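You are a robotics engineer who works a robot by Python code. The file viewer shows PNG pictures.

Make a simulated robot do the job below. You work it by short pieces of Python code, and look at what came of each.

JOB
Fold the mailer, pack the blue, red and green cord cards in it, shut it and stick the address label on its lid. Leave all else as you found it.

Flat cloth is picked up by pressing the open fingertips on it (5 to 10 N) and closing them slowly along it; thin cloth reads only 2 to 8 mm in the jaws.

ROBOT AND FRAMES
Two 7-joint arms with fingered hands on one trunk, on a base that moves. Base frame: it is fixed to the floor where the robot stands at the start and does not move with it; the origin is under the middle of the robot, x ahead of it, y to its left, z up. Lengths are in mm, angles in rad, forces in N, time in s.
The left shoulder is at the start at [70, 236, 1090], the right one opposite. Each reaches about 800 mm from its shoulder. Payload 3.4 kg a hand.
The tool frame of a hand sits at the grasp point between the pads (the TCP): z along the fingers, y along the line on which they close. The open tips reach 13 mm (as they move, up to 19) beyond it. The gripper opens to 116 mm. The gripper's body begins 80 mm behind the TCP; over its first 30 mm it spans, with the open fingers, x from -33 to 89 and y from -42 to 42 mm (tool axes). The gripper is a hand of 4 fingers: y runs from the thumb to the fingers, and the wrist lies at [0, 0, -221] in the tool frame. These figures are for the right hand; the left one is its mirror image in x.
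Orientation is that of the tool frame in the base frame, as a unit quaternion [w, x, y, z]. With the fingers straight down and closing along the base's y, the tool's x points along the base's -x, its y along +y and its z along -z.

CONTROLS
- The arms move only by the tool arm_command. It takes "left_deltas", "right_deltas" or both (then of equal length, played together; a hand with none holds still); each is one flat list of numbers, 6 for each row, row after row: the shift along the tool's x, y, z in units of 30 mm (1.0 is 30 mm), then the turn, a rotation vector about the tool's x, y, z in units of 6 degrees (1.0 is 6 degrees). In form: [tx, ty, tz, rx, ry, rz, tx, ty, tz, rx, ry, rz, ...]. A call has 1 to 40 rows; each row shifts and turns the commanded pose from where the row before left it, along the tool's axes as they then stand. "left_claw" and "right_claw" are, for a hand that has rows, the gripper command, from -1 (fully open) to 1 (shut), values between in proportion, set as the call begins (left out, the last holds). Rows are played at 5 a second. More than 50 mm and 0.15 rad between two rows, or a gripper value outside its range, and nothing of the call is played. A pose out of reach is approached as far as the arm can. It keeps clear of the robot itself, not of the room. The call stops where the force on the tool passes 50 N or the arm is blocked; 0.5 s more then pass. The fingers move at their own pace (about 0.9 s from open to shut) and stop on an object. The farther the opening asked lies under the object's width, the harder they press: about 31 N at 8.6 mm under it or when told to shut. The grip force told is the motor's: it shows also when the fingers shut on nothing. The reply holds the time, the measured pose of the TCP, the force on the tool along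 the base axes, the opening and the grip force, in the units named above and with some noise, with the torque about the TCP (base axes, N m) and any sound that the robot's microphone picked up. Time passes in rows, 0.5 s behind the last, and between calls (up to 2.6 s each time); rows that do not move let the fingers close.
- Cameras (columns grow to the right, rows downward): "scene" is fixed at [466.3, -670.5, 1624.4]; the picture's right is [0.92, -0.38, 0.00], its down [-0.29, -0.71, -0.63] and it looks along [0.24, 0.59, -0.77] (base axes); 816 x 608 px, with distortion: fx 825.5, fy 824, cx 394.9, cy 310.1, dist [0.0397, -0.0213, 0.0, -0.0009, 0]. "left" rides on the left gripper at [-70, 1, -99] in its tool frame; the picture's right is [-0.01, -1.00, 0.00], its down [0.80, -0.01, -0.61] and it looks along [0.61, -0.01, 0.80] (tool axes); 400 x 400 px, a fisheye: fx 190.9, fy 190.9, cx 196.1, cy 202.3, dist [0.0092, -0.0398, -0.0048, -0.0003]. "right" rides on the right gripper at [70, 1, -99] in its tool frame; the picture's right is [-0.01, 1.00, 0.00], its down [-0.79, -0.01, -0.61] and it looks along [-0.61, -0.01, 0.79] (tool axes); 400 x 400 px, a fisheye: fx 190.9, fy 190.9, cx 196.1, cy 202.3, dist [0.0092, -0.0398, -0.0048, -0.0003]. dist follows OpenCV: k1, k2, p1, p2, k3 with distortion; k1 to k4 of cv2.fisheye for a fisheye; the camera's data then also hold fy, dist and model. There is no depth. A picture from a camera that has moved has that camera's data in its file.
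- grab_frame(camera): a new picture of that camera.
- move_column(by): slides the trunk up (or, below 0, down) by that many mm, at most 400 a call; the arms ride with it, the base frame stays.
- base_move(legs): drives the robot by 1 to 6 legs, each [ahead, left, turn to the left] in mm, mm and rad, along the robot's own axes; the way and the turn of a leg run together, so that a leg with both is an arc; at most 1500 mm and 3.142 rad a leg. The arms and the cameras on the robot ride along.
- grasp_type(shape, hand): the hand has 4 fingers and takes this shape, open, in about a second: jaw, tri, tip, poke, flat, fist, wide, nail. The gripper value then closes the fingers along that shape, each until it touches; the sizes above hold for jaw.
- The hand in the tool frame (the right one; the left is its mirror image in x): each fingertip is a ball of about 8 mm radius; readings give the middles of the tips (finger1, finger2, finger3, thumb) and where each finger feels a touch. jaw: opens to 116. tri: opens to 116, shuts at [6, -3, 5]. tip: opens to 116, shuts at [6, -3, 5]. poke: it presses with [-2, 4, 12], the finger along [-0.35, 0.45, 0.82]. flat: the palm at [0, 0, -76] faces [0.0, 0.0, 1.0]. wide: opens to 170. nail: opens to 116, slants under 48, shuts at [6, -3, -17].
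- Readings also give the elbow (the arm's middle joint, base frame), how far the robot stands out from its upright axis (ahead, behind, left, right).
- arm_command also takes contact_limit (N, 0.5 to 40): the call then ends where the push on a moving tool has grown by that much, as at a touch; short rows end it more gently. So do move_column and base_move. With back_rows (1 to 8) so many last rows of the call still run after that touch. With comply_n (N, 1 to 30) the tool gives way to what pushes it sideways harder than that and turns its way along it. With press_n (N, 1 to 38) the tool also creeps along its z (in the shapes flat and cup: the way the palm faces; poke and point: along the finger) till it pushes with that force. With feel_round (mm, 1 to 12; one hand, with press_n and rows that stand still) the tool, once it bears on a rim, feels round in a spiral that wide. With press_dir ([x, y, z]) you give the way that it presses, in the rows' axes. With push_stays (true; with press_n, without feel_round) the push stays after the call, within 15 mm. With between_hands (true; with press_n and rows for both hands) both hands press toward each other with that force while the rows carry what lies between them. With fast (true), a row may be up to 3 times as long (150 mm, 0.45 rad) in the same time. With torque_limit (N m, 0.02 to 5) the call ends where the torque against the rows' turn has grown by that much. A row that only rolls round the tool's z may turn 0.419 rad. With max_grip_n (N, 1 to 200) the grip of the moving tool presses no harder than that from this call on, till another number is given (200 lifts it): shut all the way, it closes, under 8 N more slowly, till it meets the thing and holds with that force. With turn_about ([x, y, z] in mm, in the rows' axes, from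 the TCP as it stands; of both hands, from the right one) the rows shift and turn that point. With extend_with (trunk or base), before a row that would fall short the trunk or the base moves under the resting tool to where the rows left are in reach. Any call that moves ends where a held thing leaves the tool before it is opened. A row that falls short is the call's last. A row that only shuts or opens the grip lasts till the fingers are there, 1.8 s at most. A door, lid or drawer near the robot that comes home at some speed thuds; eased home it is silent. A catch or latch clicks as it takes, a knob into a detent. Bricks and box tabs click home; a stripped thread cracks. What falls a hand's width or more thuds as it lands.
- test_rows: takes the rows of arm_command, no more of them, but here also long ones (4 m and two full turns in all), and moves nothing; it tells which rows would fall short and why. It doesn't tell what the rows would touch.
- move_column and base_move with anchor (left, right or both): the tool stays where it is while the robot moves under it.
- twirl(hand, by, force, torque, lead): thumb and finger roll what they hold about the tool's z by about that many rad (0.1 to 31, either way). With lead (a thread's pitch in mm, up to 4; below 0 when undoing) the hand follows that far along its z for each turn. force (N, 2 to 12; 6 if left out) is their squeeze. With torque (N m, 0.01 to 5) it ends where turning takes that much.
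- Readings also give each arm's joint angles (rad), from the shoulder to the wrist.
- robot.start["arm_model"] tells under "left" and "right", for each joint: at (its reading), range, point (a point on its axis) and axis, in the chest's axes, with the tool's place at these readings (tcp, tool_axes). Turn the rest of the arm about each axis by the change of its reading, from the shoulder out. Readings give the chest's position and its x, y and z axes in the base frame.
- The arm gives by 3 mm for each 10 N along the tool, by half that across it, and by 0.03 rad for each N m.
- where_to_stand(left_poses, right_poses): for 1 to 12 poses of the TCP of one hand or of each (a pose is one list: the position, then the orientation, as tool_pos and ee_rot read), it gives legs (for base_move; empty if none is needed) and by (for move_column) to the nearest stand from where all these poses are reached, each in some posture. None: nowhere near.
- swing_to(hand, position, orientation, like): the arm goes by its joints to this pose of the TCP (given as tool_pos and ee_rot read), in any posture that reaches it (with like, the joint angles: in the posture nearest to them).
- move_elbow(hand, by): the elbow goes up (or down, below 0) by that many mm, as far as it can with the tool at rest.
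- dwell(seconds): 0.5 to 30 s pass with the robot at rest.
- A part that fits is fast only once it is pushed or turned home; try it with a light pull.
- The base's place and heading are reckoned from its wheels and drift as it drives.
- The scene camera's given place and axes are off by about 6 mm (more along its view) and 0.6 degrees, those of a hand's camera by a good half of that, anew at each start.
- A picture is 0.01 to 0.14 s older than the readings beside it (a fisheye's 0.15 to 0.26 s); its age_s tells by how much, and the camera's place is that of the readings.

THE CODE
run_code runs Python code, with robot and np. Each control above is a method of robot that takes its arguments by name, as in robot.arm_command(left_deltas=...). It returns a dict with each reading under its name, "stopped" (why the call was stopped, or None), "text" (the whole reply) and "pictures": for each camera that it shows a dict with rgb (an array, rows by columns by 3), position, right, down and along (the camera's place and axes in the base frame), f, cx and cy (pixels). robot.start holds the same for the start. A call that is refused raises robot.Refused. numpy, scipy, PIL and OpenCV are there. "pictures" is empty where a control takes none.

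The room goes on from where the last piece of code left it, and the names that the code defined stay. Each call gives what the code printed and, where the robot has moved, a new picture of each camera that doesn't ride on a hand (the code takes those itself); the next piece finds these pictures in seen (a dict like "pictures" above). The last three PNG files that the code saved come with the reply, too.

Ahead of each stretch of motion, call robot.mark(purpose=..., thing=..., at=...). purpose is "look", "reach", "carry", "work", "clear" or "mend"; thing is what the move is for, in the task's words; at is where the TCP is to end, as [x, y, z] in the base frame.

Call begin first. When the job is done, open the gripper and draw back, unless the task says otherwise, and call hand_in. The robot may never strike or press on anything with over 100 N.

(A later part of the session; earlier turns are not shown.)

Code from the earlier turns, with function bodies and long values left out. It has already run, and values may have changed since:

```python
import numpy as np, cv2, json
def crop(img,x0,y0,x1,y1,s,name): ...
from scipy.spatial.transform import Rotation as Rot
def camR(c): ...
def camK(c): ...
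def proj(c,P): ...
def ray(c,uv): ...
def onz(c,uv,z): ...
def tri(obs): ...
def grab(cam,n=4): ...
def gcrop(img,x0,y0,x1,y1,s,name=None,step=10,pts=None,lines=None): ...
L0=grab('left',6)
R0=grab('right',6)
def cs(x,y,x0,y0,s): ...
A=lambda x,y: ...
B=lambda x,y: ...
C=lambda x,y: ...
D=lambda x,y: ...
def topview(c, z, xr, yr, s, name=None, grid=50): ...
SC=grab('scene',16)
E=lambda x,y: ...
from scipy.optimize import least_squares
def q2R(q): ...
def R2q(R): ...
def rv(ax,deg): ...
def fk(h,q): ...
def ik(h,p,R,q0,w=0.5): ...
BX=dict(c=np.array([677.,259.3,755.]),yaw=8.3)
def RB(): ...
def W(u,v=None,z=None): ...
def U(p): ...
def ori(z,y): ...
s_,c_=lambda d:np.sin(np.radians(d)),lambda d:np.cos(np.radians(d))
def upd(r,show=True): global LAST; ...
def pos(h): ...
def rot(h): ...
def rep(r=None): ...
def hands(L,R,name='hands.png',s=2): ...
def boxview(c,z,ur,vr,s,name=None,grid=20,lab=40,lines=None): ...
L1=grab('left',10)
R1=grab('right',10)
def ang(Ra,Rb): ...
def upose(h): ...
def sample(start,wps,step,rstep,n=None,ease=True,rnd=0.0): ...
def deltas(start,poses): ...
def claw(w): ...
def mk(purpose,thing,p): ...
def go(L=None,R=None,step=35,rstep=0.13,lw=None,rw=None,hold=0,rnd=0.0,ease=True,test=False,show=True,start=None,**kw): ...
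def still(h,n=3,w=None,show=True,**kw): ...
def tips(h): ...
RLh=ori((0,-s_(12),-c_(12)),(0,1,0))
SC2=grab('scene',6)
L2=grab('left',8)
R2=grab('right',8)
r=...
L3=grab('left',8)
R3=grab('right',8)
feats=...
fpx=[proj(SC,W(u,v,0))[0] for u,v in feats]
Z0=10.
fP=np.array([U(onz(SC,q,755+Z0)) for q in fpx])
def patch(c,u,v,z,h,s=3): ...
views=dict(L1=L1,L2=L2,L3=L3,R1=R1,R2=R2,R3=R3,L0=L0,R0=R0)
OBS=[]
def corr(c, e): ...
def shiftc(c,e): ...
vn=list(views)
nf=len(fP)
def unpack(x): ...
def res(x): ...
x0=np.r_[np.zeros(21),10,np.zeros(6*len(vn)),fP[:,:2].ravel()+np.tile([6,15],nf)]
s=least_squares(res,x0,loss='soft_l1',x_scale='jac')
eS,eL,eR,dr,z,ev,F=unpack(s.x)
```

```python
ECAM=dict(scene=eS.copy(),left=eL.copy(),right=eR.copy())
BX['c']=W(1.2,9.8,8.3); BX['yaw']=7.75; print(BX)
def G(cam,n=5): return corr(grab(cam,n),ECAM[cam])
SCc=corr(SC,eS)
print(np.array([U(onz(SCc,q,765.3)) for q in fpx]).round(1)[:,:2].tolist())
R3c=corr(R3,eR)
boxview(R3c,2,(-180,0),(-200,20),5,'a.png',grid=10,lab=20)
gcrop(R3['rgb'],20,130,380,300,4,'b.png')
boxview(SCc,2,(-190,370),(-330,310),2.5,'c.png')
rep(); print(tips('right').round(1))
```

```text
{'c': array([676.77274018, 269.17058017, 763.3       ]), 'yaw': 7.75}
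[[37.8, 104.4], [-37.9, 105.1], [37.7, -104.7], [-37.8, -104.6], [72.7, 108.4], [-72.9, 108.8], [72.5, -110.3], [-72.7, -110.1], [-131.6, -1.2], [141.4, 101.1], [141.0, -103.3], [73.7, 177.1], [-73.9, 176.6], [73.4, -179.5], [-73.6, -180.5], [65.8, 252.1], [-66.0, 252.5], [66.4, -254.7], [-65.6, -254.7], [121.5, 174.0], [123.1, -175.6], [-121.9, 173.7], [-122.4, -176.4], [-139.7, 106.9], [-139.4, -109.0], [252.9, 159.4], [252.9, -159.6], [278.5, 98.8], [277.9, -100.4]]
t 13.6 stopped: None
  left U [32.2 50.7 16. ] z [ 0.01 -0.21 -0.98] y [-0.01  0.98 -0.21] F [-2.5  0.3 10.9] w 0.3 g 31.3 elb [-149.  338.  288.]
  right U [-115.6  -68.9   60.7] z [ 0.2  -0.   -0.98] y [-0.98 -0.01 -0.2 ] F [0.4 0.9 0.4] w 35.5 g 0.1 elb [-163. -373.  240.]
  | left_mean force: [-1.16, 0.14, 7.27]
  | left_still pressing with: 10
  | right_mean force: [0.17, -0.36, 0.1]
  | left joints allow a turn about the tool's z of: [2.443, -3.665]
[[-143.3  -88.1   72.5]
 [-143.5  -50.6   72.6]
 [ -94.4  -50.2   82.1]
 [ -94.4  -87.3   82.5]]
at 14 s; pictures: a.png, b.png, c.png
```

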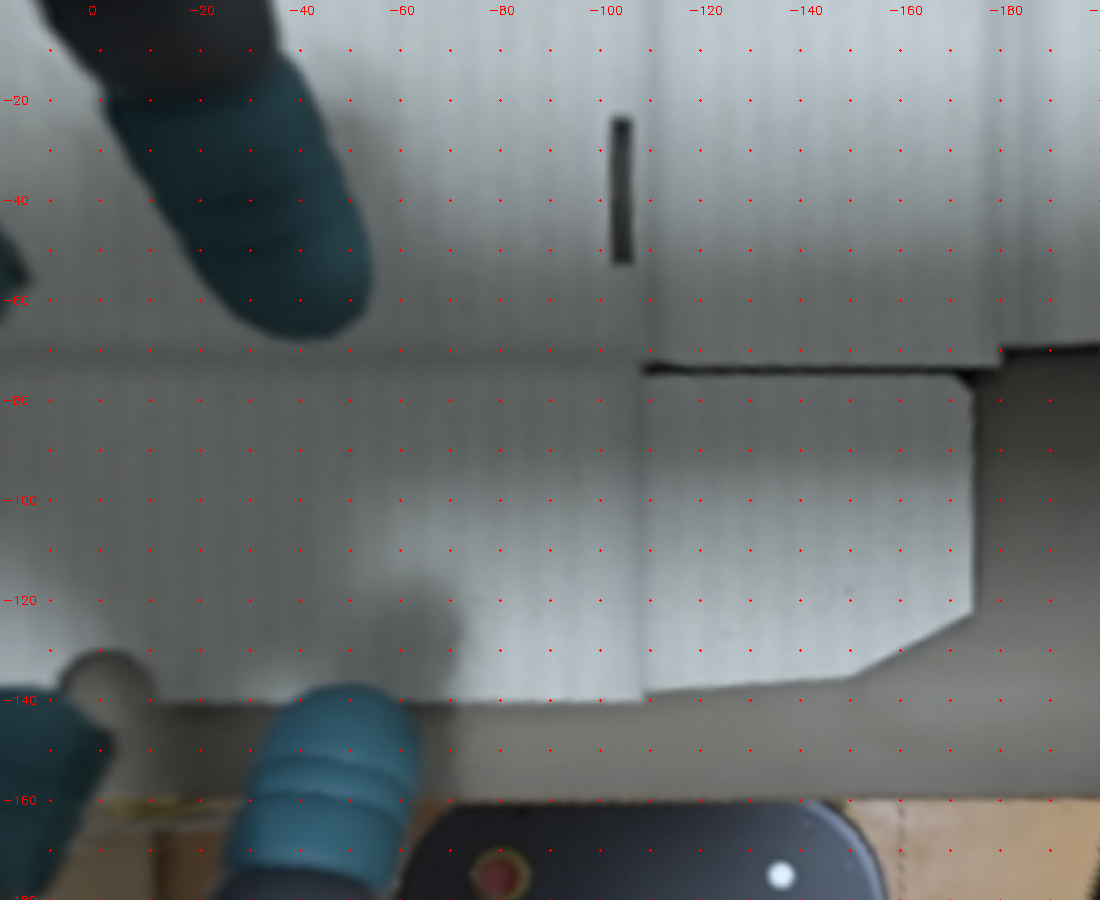

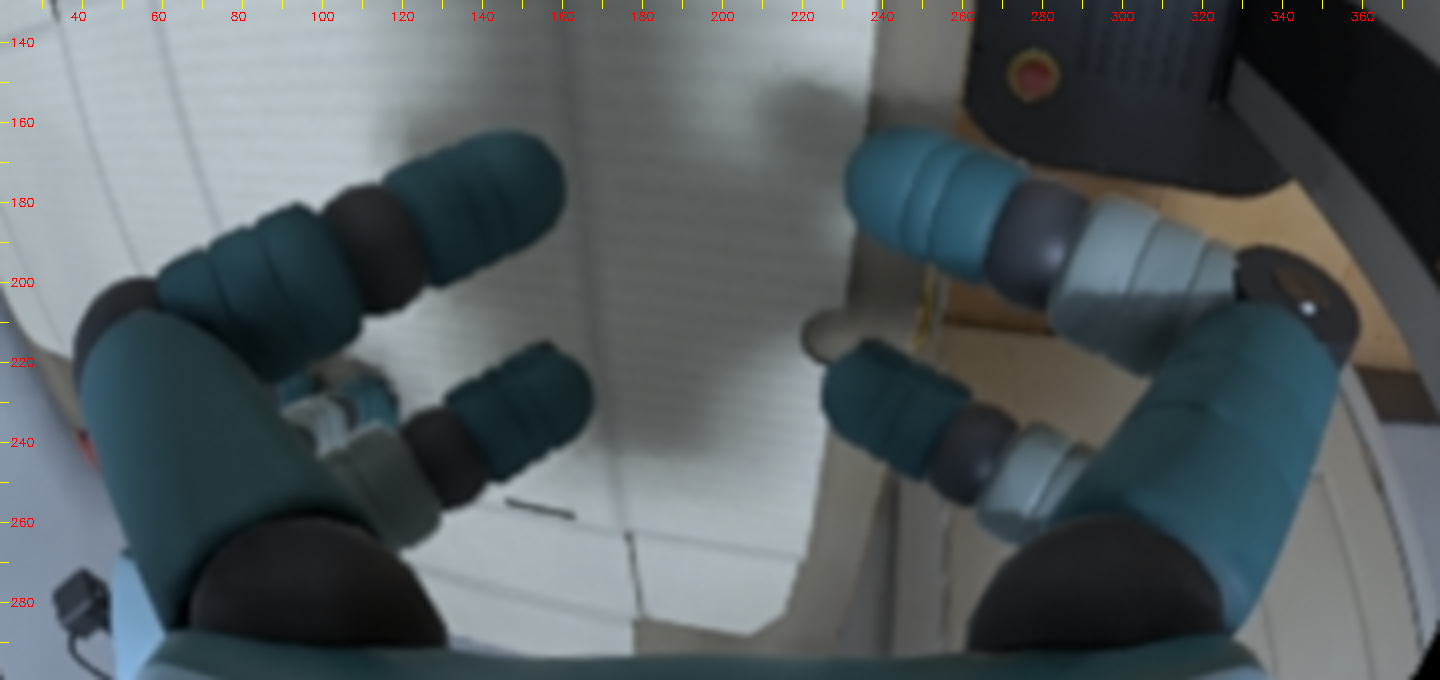

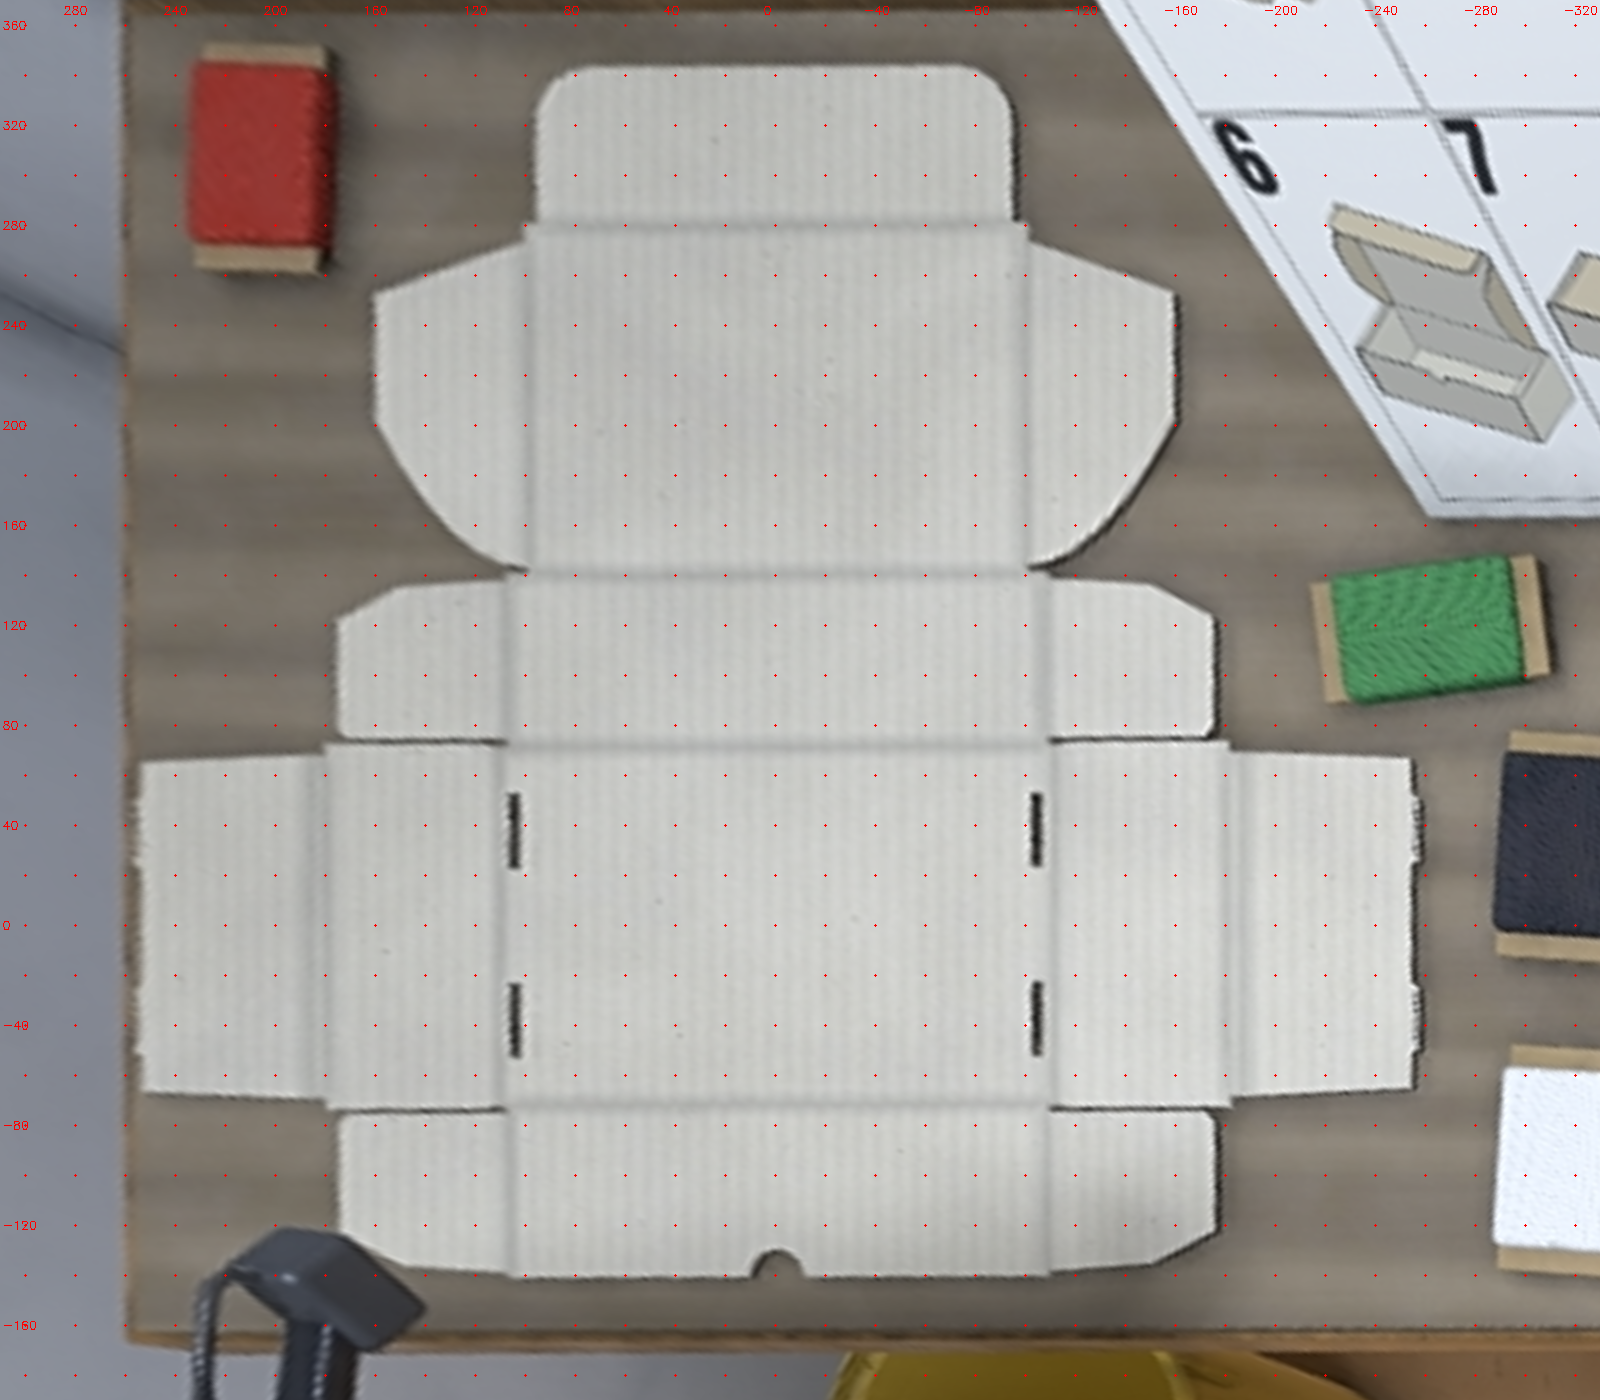

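```python
def ontool(c,h,uv,x):
    p,R=pos(h),rot(h); o=R.T@(c['position']-p); d=R.T@ray(c,uv); return o+d*(x-o[0])/d[0]
Bq=lambda x,y:cs(x,y,20,130,4)
for n,q,x in [('tipA',(515,183),19),('dipA',(375,248),19),('pipA',(135,335),19),('mcpA',(320,610),19),('tipB',(897,180),19),('dipB',(1040,243),19),('pipB',(1298,305),19),('mcpB',(1095,610),19),('tipC',(555,395),-19),('dipC',(445,458),-19),('nailC',(545,342),-15),('tipD',(861,392),-19),('dipD',(968,455),-19),('nailD',(870,339),-15)]:
    print(n,ontool(R3c,'right',Bq(*q),x).round(1))
R4=G('right',16)
gcrop(R4['rgb'],110,150,290,260,8,'a.png')
gcrop(SC2['rgb'],240,90,340,190,10,'b.png')
gcrop(SC['rgb'],70,270,170,340,14,'c.png')
```

```text
tipA [ 19.  -22.7 -17.2]
dipA [ 19.  -36.8 -31.1]
pipA [ 19.  -64.5 -47.1]
mcpA [ 19.  -26.  -76.7]
tipB [ 19.   25.  -17.7]
dipB [ 19.   39.2 -31.7]
pipB [ 19.   71.9 -44.1]
mcpB [ 19.   28.5 -77.1]
tipC [-19.  -22.8 -16.5]
dipC [-19.  -37.7 -30. ]
nailC [-15.  -25.1  -8.5]
tipD [-19.   24.8 -16.5]
dipD [-19.   38.9 -30.3]
nailD [-15.   27.   -8.6]
at 14 s; pictures: a.png, b.png, c.png
```

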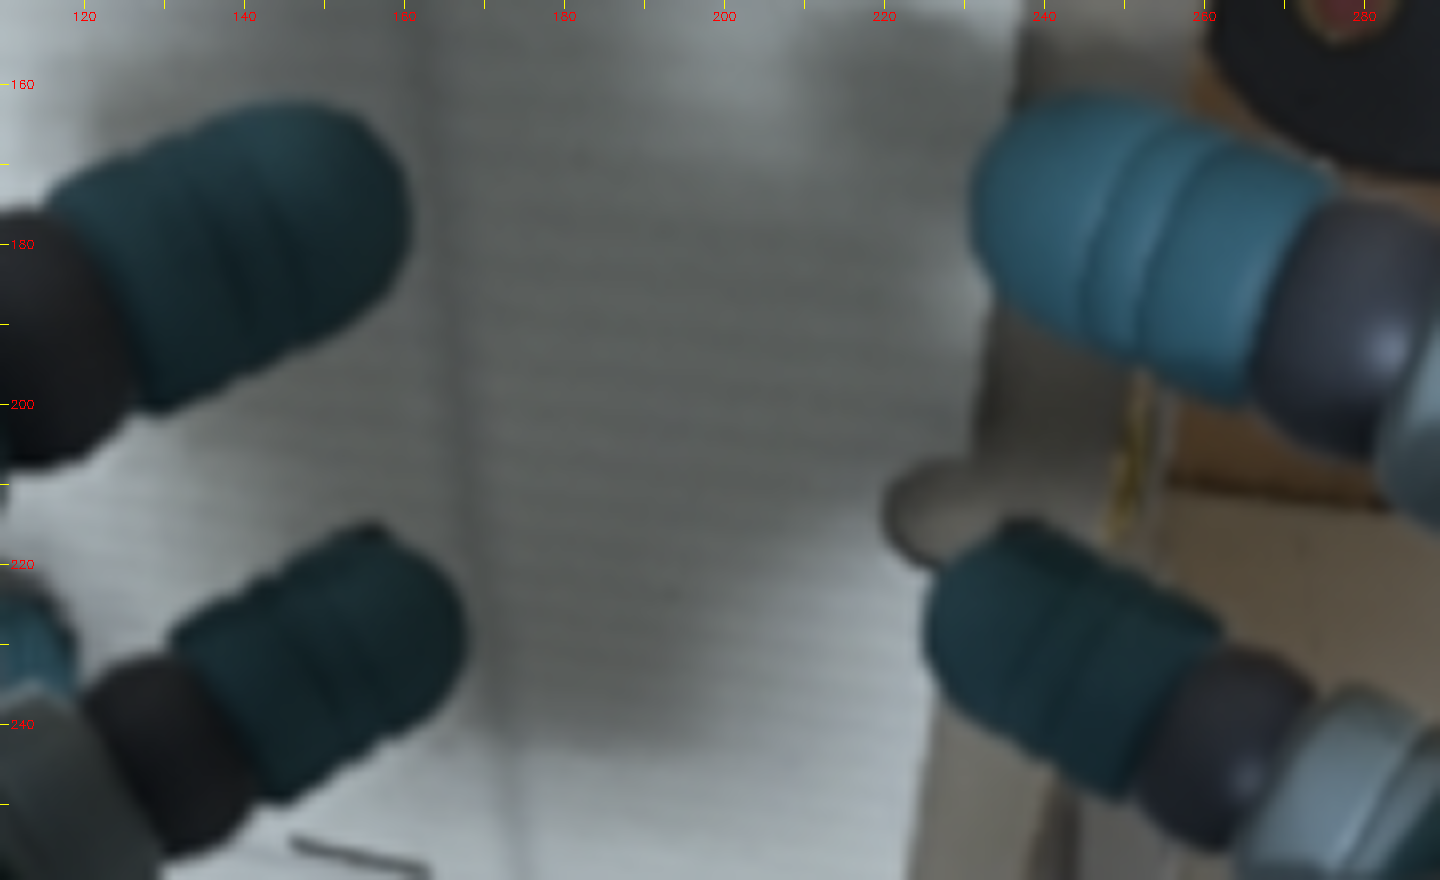

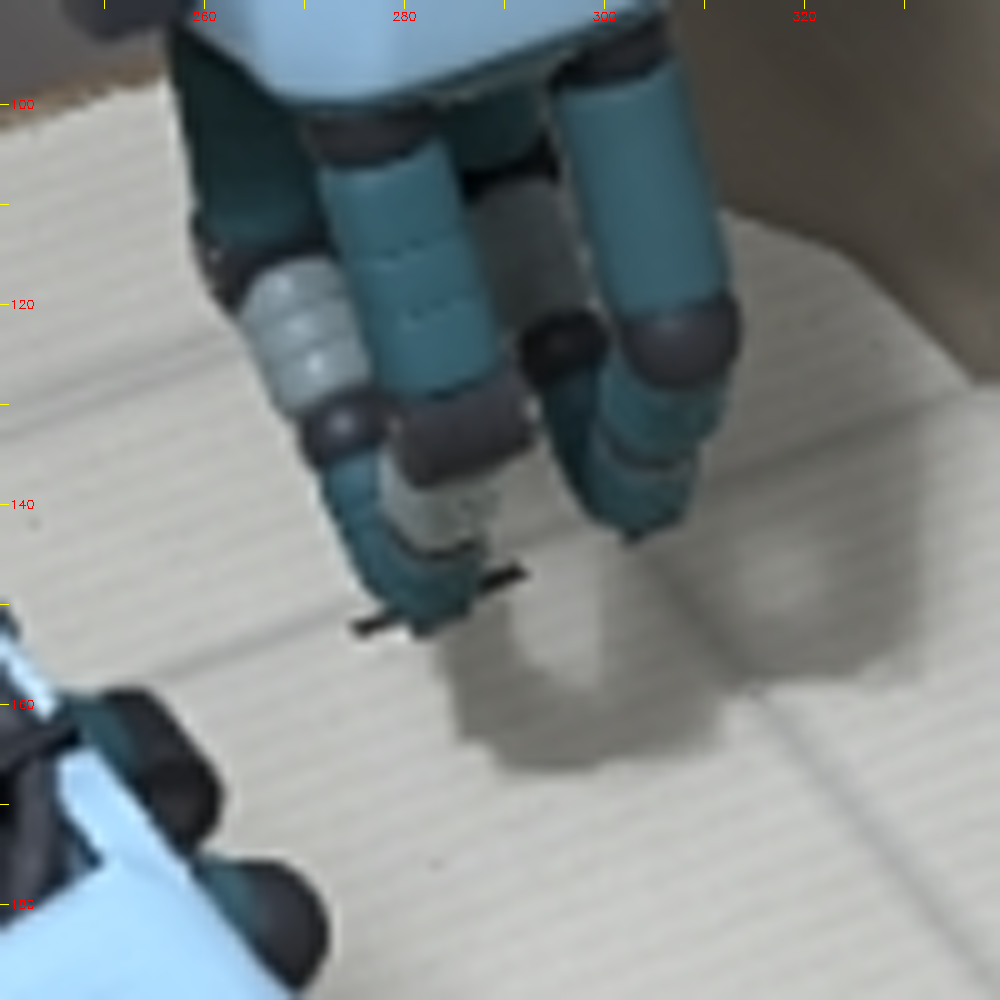

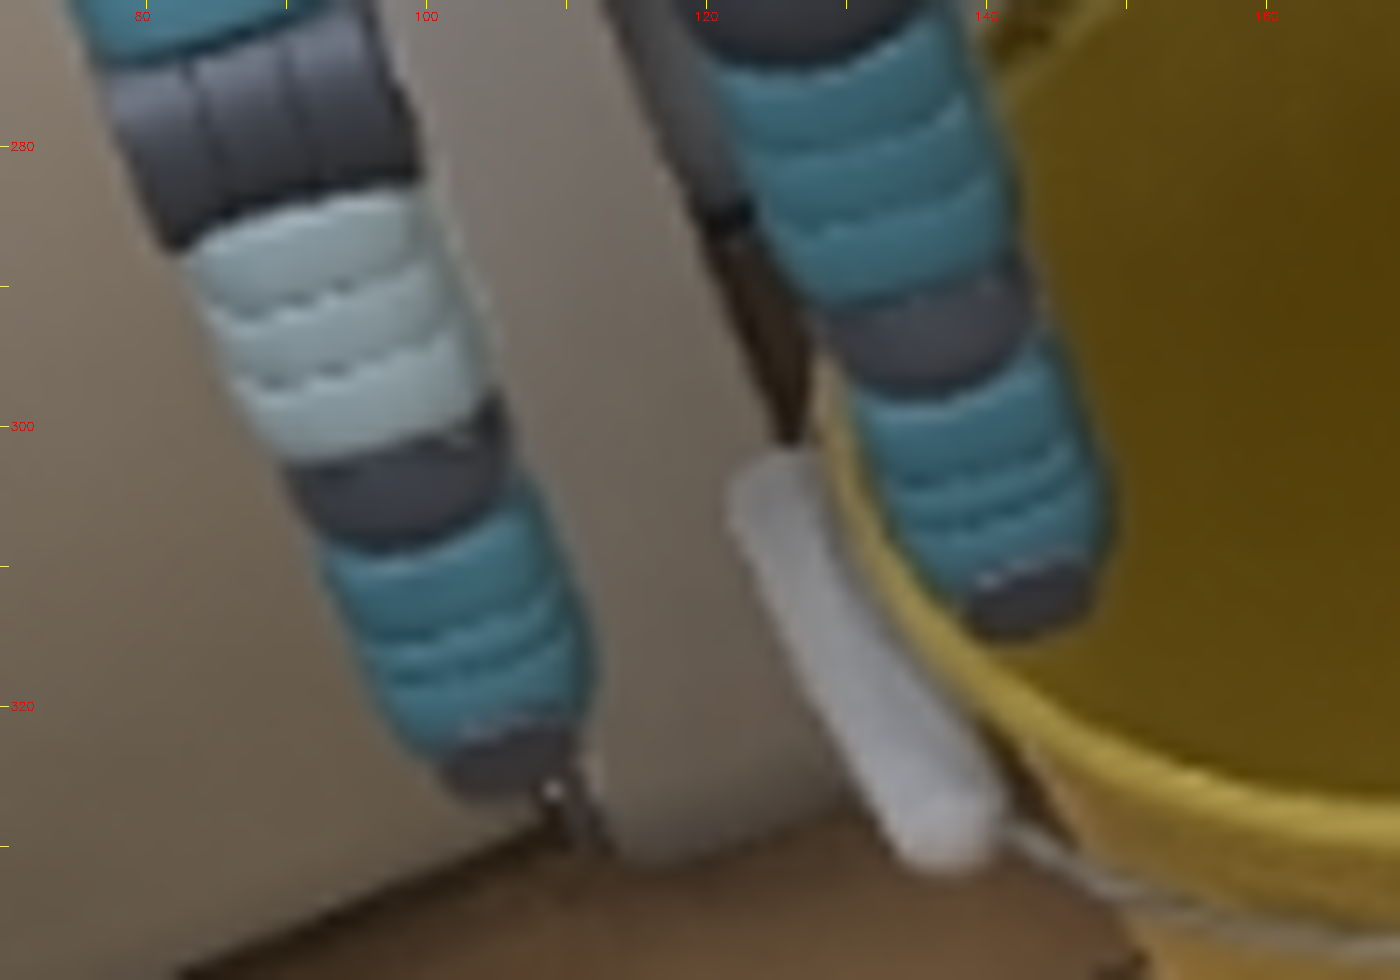

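```python
def tcp_for(pt,R,off): return np.array(pt,float)-R@np.array(off,float)
DN=lambda R:[float(x) for x in R.T@np.array([0,0,-1.])]
RRf=ori((s_(18),0,-c_(18)),(-1,0,0)); NO=(0,25,-17)
mk('reach','mailer front wall',tcp_for((-151,-66,10),RRf,NO))
r=go(R=[(tcp_for((-151,-66,24),RRf,NO),RRf)],step=25)
print(tips('right').round(1))
r=go(R=[(tcp_for((-151,-66,3),RRf,NO),RRf)],step=3,contact_limit=2,ease=False)
print(tips('right').round(1))
R5=G('right',8); gcrop(R5['rgb'],100,80,340,280,5,'a.png')
```

```text
t 15.2 stopped: None
  left U [32.2 50.7 16. ] z [ 0.01 -0.21 -0.98] y [-0.01  0.98 -0.21] F [-1.8  0.7 10.5] w 0.3 g 30.8 elb [-149.  338.  288.]
  right U [-123.9  -66.2   15. ] z [ 0.31  0.   -0.95] y [-0.95 -0.   -0.31] F [ 0.7 -0.4 -0.8] w 35.5 g 0.1 elb [-175. -373.  226.]
  | left_still pressing with: 10
  | right joints allow a turn about the tool's z of: [4.712, -2.443]
[[-152.9  -85.1   23.4]
 [-152.8  -47.6   23.8]
 [-105.1  -47.8   38.8]
 [-105.5  -84.9   38.9]]
t 17.3 stopped: stopped in row 7 (right hand): the force on the tool changed by as much as was asked; the commanded pose now lies on the row's line, as far along as the tool got
  left U [32.2 50.7 16. ] z [ 0.01 -0.21 -0.98] y [-0.01  0.98 -0.21] F [-2.  -0.1 10.5] w 0.3 g 30.7 elb [-149.  338.  288.]
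  right U [-119.1  -65.7    0.1] z [ 0.31  0.   -0.95] y [-0.95  0.   -0.31] F [ 0.5  0.6 -0.4] w 35.5 g 0.1 elb [-175. -369.  221.]
  | left_still pressing with: 10
  | right joints allow a turn about the tool's z of: [4.712, -2.443]
  | stopped in row 7 (right hand): the force on the tool changed by as much as was asked; the commanded pose now lies on the row's line, as far along as the tool got
[[-148.1  -84.6    8.7]
 [-147.9  -47.1    9. ]
 [-100.2  -47.4   23.8]
 [-100.6  -84.5   23.9]]
at 17 s; pictures: scene, a.png
```

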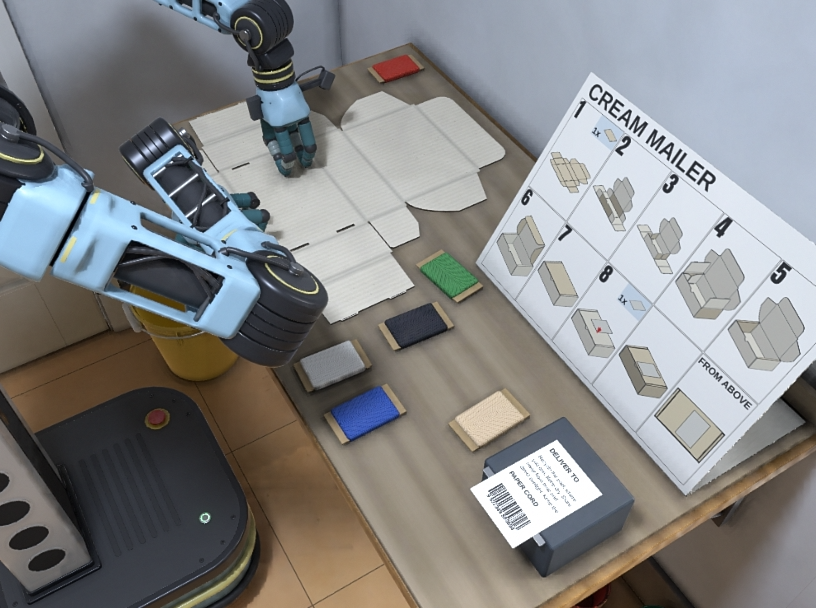

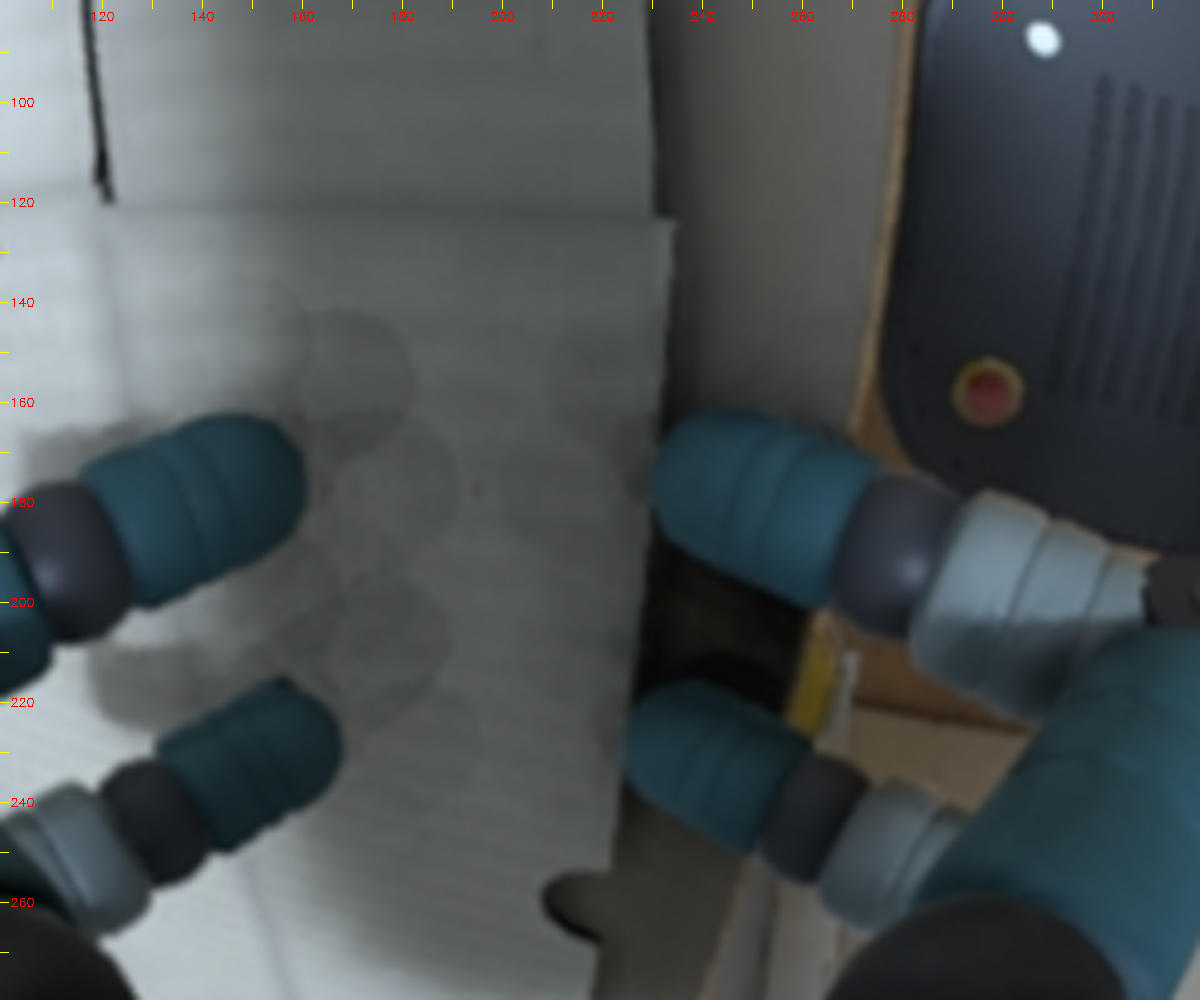

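```python
def rel(h,steps,hold=0,w=None,show=True,**kw):
    p,R=upose(h); d=[]
    for s in steps: d+=[float(x) for x in R.T@np.array(s,float)/30]+[0.,0.,0.]
    a={h+'_deltas':d+[0.]*6*hold}
    if w is not None: a[h+'_claw']=claw(w)
    return upd(robot.arm_command(**a,**kw),show)
mk('work','mailer front wall',tcp_for((-140,-66,9),RRf,NO))
r=rel('right',[(0,0,0)]*2+[(2,0,0)]*4,hold=2,press_n=2.5,press_dir=DN(RRf))
print(tips('right').round(1))
R5=G('right',8); gcrop(R5['rgb'],100,80,340,280,5,'a.png')
```

```text
t 19.4 stopped: None
  left U [31.8 50.9 16.4] z [ 0.01 -0.21 -0.98] y [-0.01  0.98 -0.21] F [0.2 2.1 9.2] w 0.3 g 30.7 elb [-148.  335.  288.]
  right U [-114.2  -67.    -0.5] z [ 0.3   0.   -0.95] y [-0.95  0.   -0.3 ] F [-6.1 -1.9  4.2] w 36.1 g 0.1 elb [-176. -372.  222.]
  | left_mean force: [1.04, 1.2, 9.29]
  | left_still pressing with: 10
  | right_mean force: [-5.71, -2.15, 4.74]
  | right_touch: [[19.4, 22.9, -10.3], [-18.6, 23.5, -10.4], -, -]
  | right joints allow a turn about the tool's z of: [4.712, -2.443]
[[-144.4  -86.1    8. ]
 [-144.4  -48.1    6.9]
 [ -95.1  -48.6   23.1]
 [ -95.6  -85.7   23.2]]
at 19 s; pictures: scene, a.png
```

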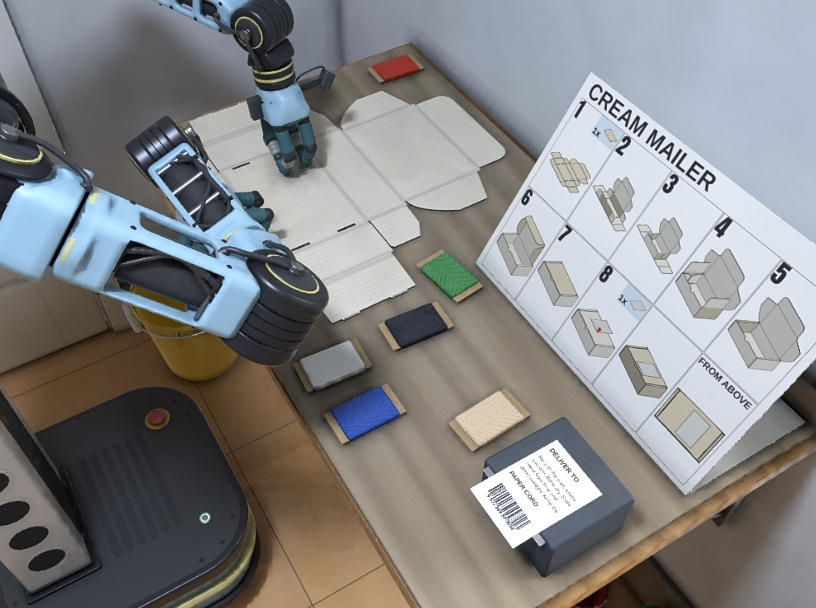

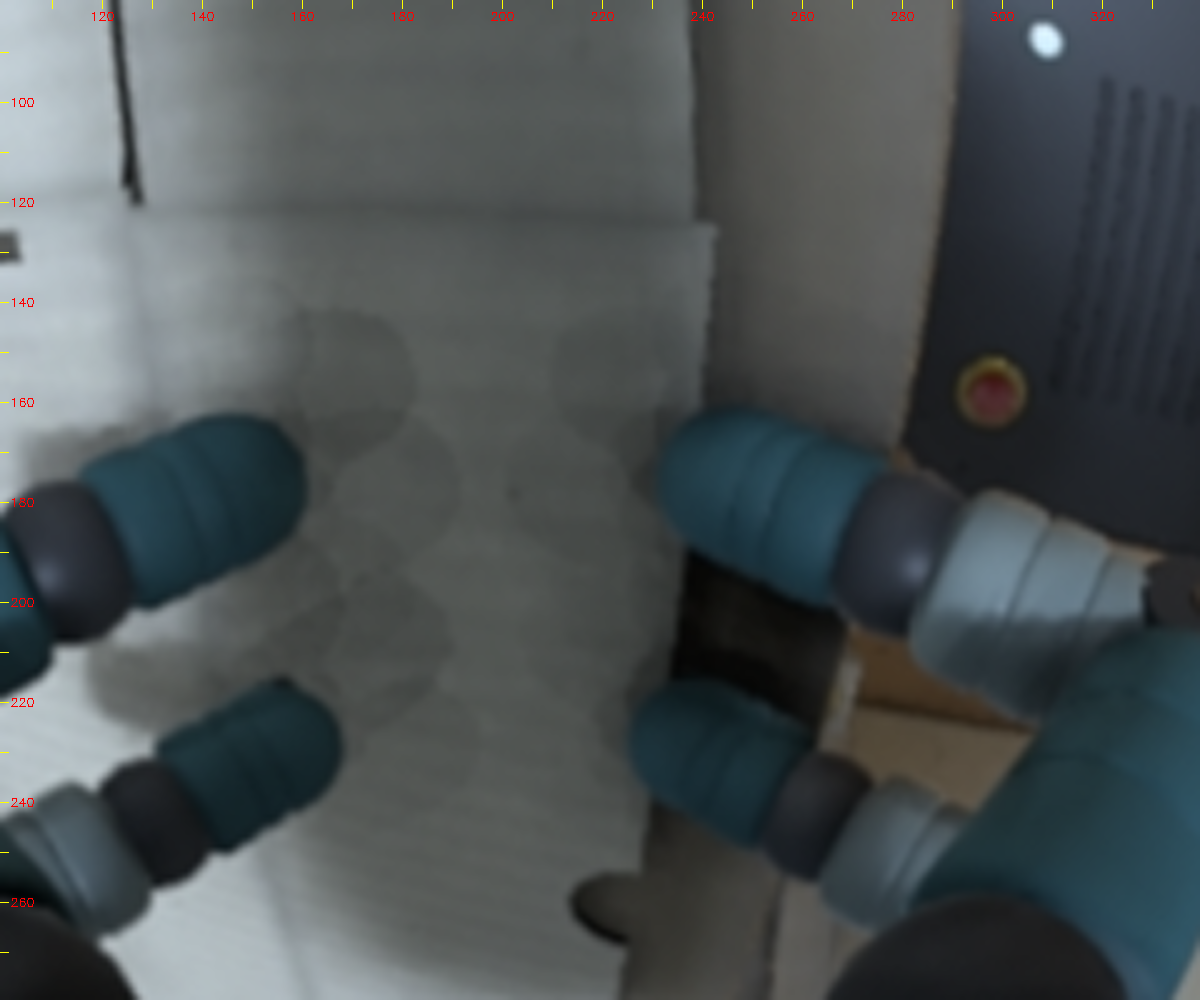

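```python
mk('work','mailer front wall',tcp_for((-141,-66,22),RRf,NO))
r=rel('right',[(0,0,1),(0.1,0,1.5),(0.2,0,2),(0.5,0,3),(0.8,0,3),(1.0,0,3)],hold=2)
print(tips('right').round(1))
R5=G('right',8); gcrop(R5['rgb'],100,80,340,280,5,'a.png')
```

```text
t 21.1 stopped: None
  left U [32.1 50.8 16.4] z [ 0.01 -0.21 -0.98] y [-0.01  0.98 -0.21] F [-0.9  0.9 11. ] w 0.3 g 30.6 elb [-147.  337.  290.]
  right U [-107.6  -65.    12.1] z [ 0.31 -0.   -0.95] y [-0.95  0.   -0.31] F [ 0.6 -0.4  0.7] w 35.1 g 0.0 elb [-172. -372.  228.]
  | left_mean force: [-0.77, 1.09, 10.77]
  | left_still pressing with: 10
  | right_mean force: [-0.3, -0.45, -0.57]
  | right joints allow a turn about the tool's z of: [4.712, -2.443]
[[-136.5  -84.6   20.8]
 [-136.   -45.9   20.6]
 [ -88.6  -46.6   35.8]
 [ -89.1  -83.7   35.9]]
at 21 s; pictures: scene, a.png
```

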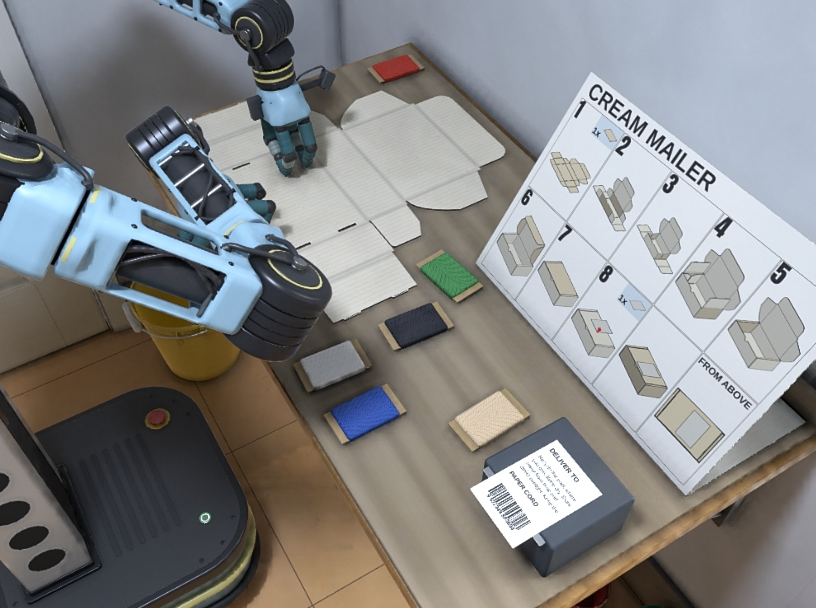

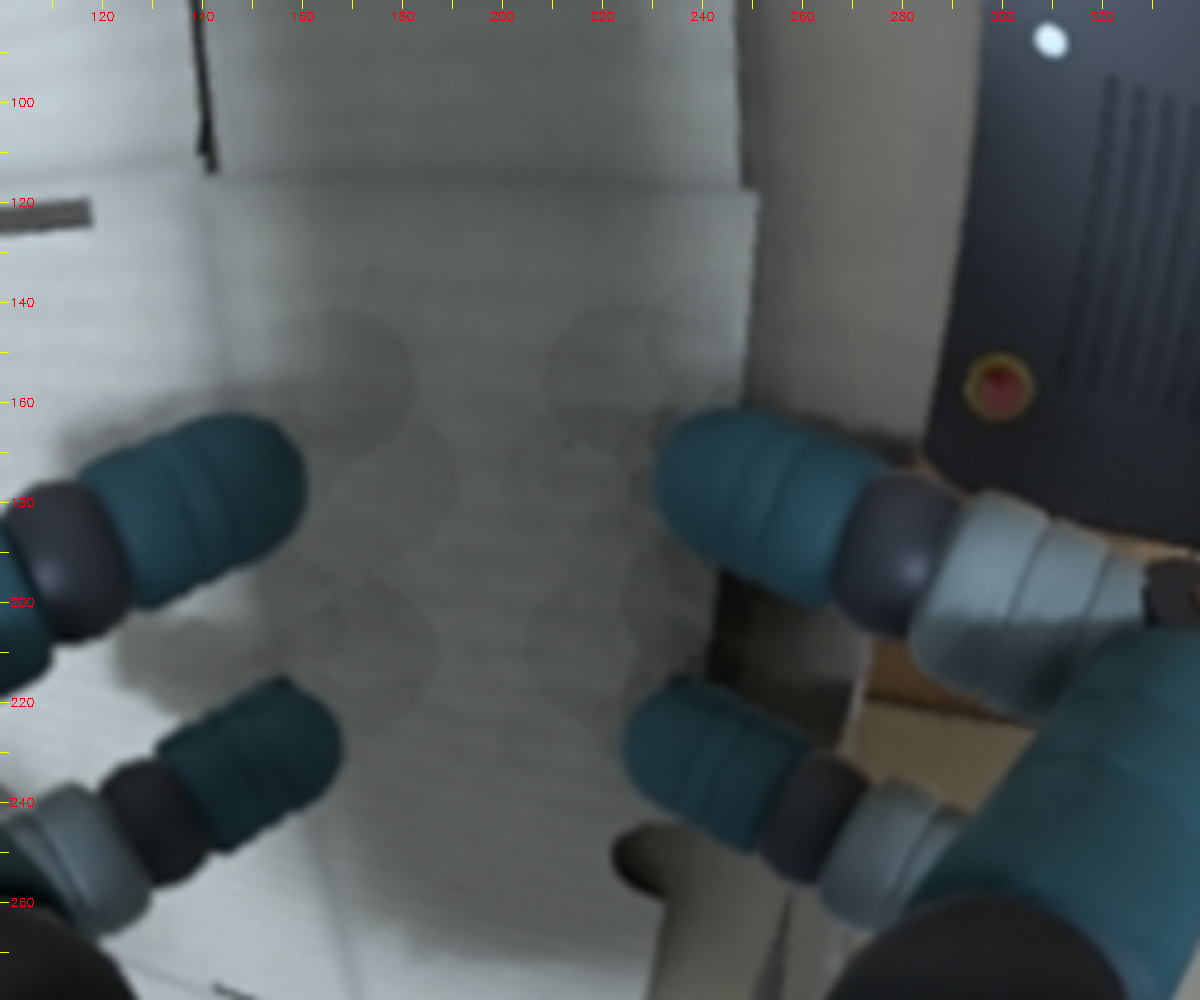

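```python
mk('work','mailer (slide front wall over the table edge)',(-13,51,16))
r=rel('left',[(-3,0,0),(-6,0,0)]+[(-8,0,0)]*4+[(-4,0,0)],hold=2,press_n=10,push_stays=True,press_dir=DN(RLh))
R5=G('right',8); L5=G('left',8); S5=G('scene',6)
boxview(R5,2,(-220,40),(-220,140),4,'a.png',grid=10,lab=20)
boxview(S5,2,(-220,370),(-330,310),2.2,'b.png')
```

```text
t 23.1 stopped: None
  left U [-10.3  50.8  17.2] z [ 0.01 -0.21 -0.98] y [-0.01  0.98 -0.21] F [ 4.3  0.6 11.1] w 0.3 g 30.7 elb [-164.  358.  289.]
  right U [-107.5  -64.9   12.1] z [ 0.31 -0.   -0.95] y [-0.95  0.   -0.31] F [-0.6 -0.3 -0.3] w 35.1 g 0.1 elb [-172. -372.  228.]
  | left_mean force: [4.28, 0.84, 11.15]
  | left_still pressing with: 10
  | right_mean force: [-0.12, 0.0, 0.04]
  | left joints allow a turn about the tool's z of: [2.618, -4.014]
at 23 s; pictures: scene, a.png, b.png
```

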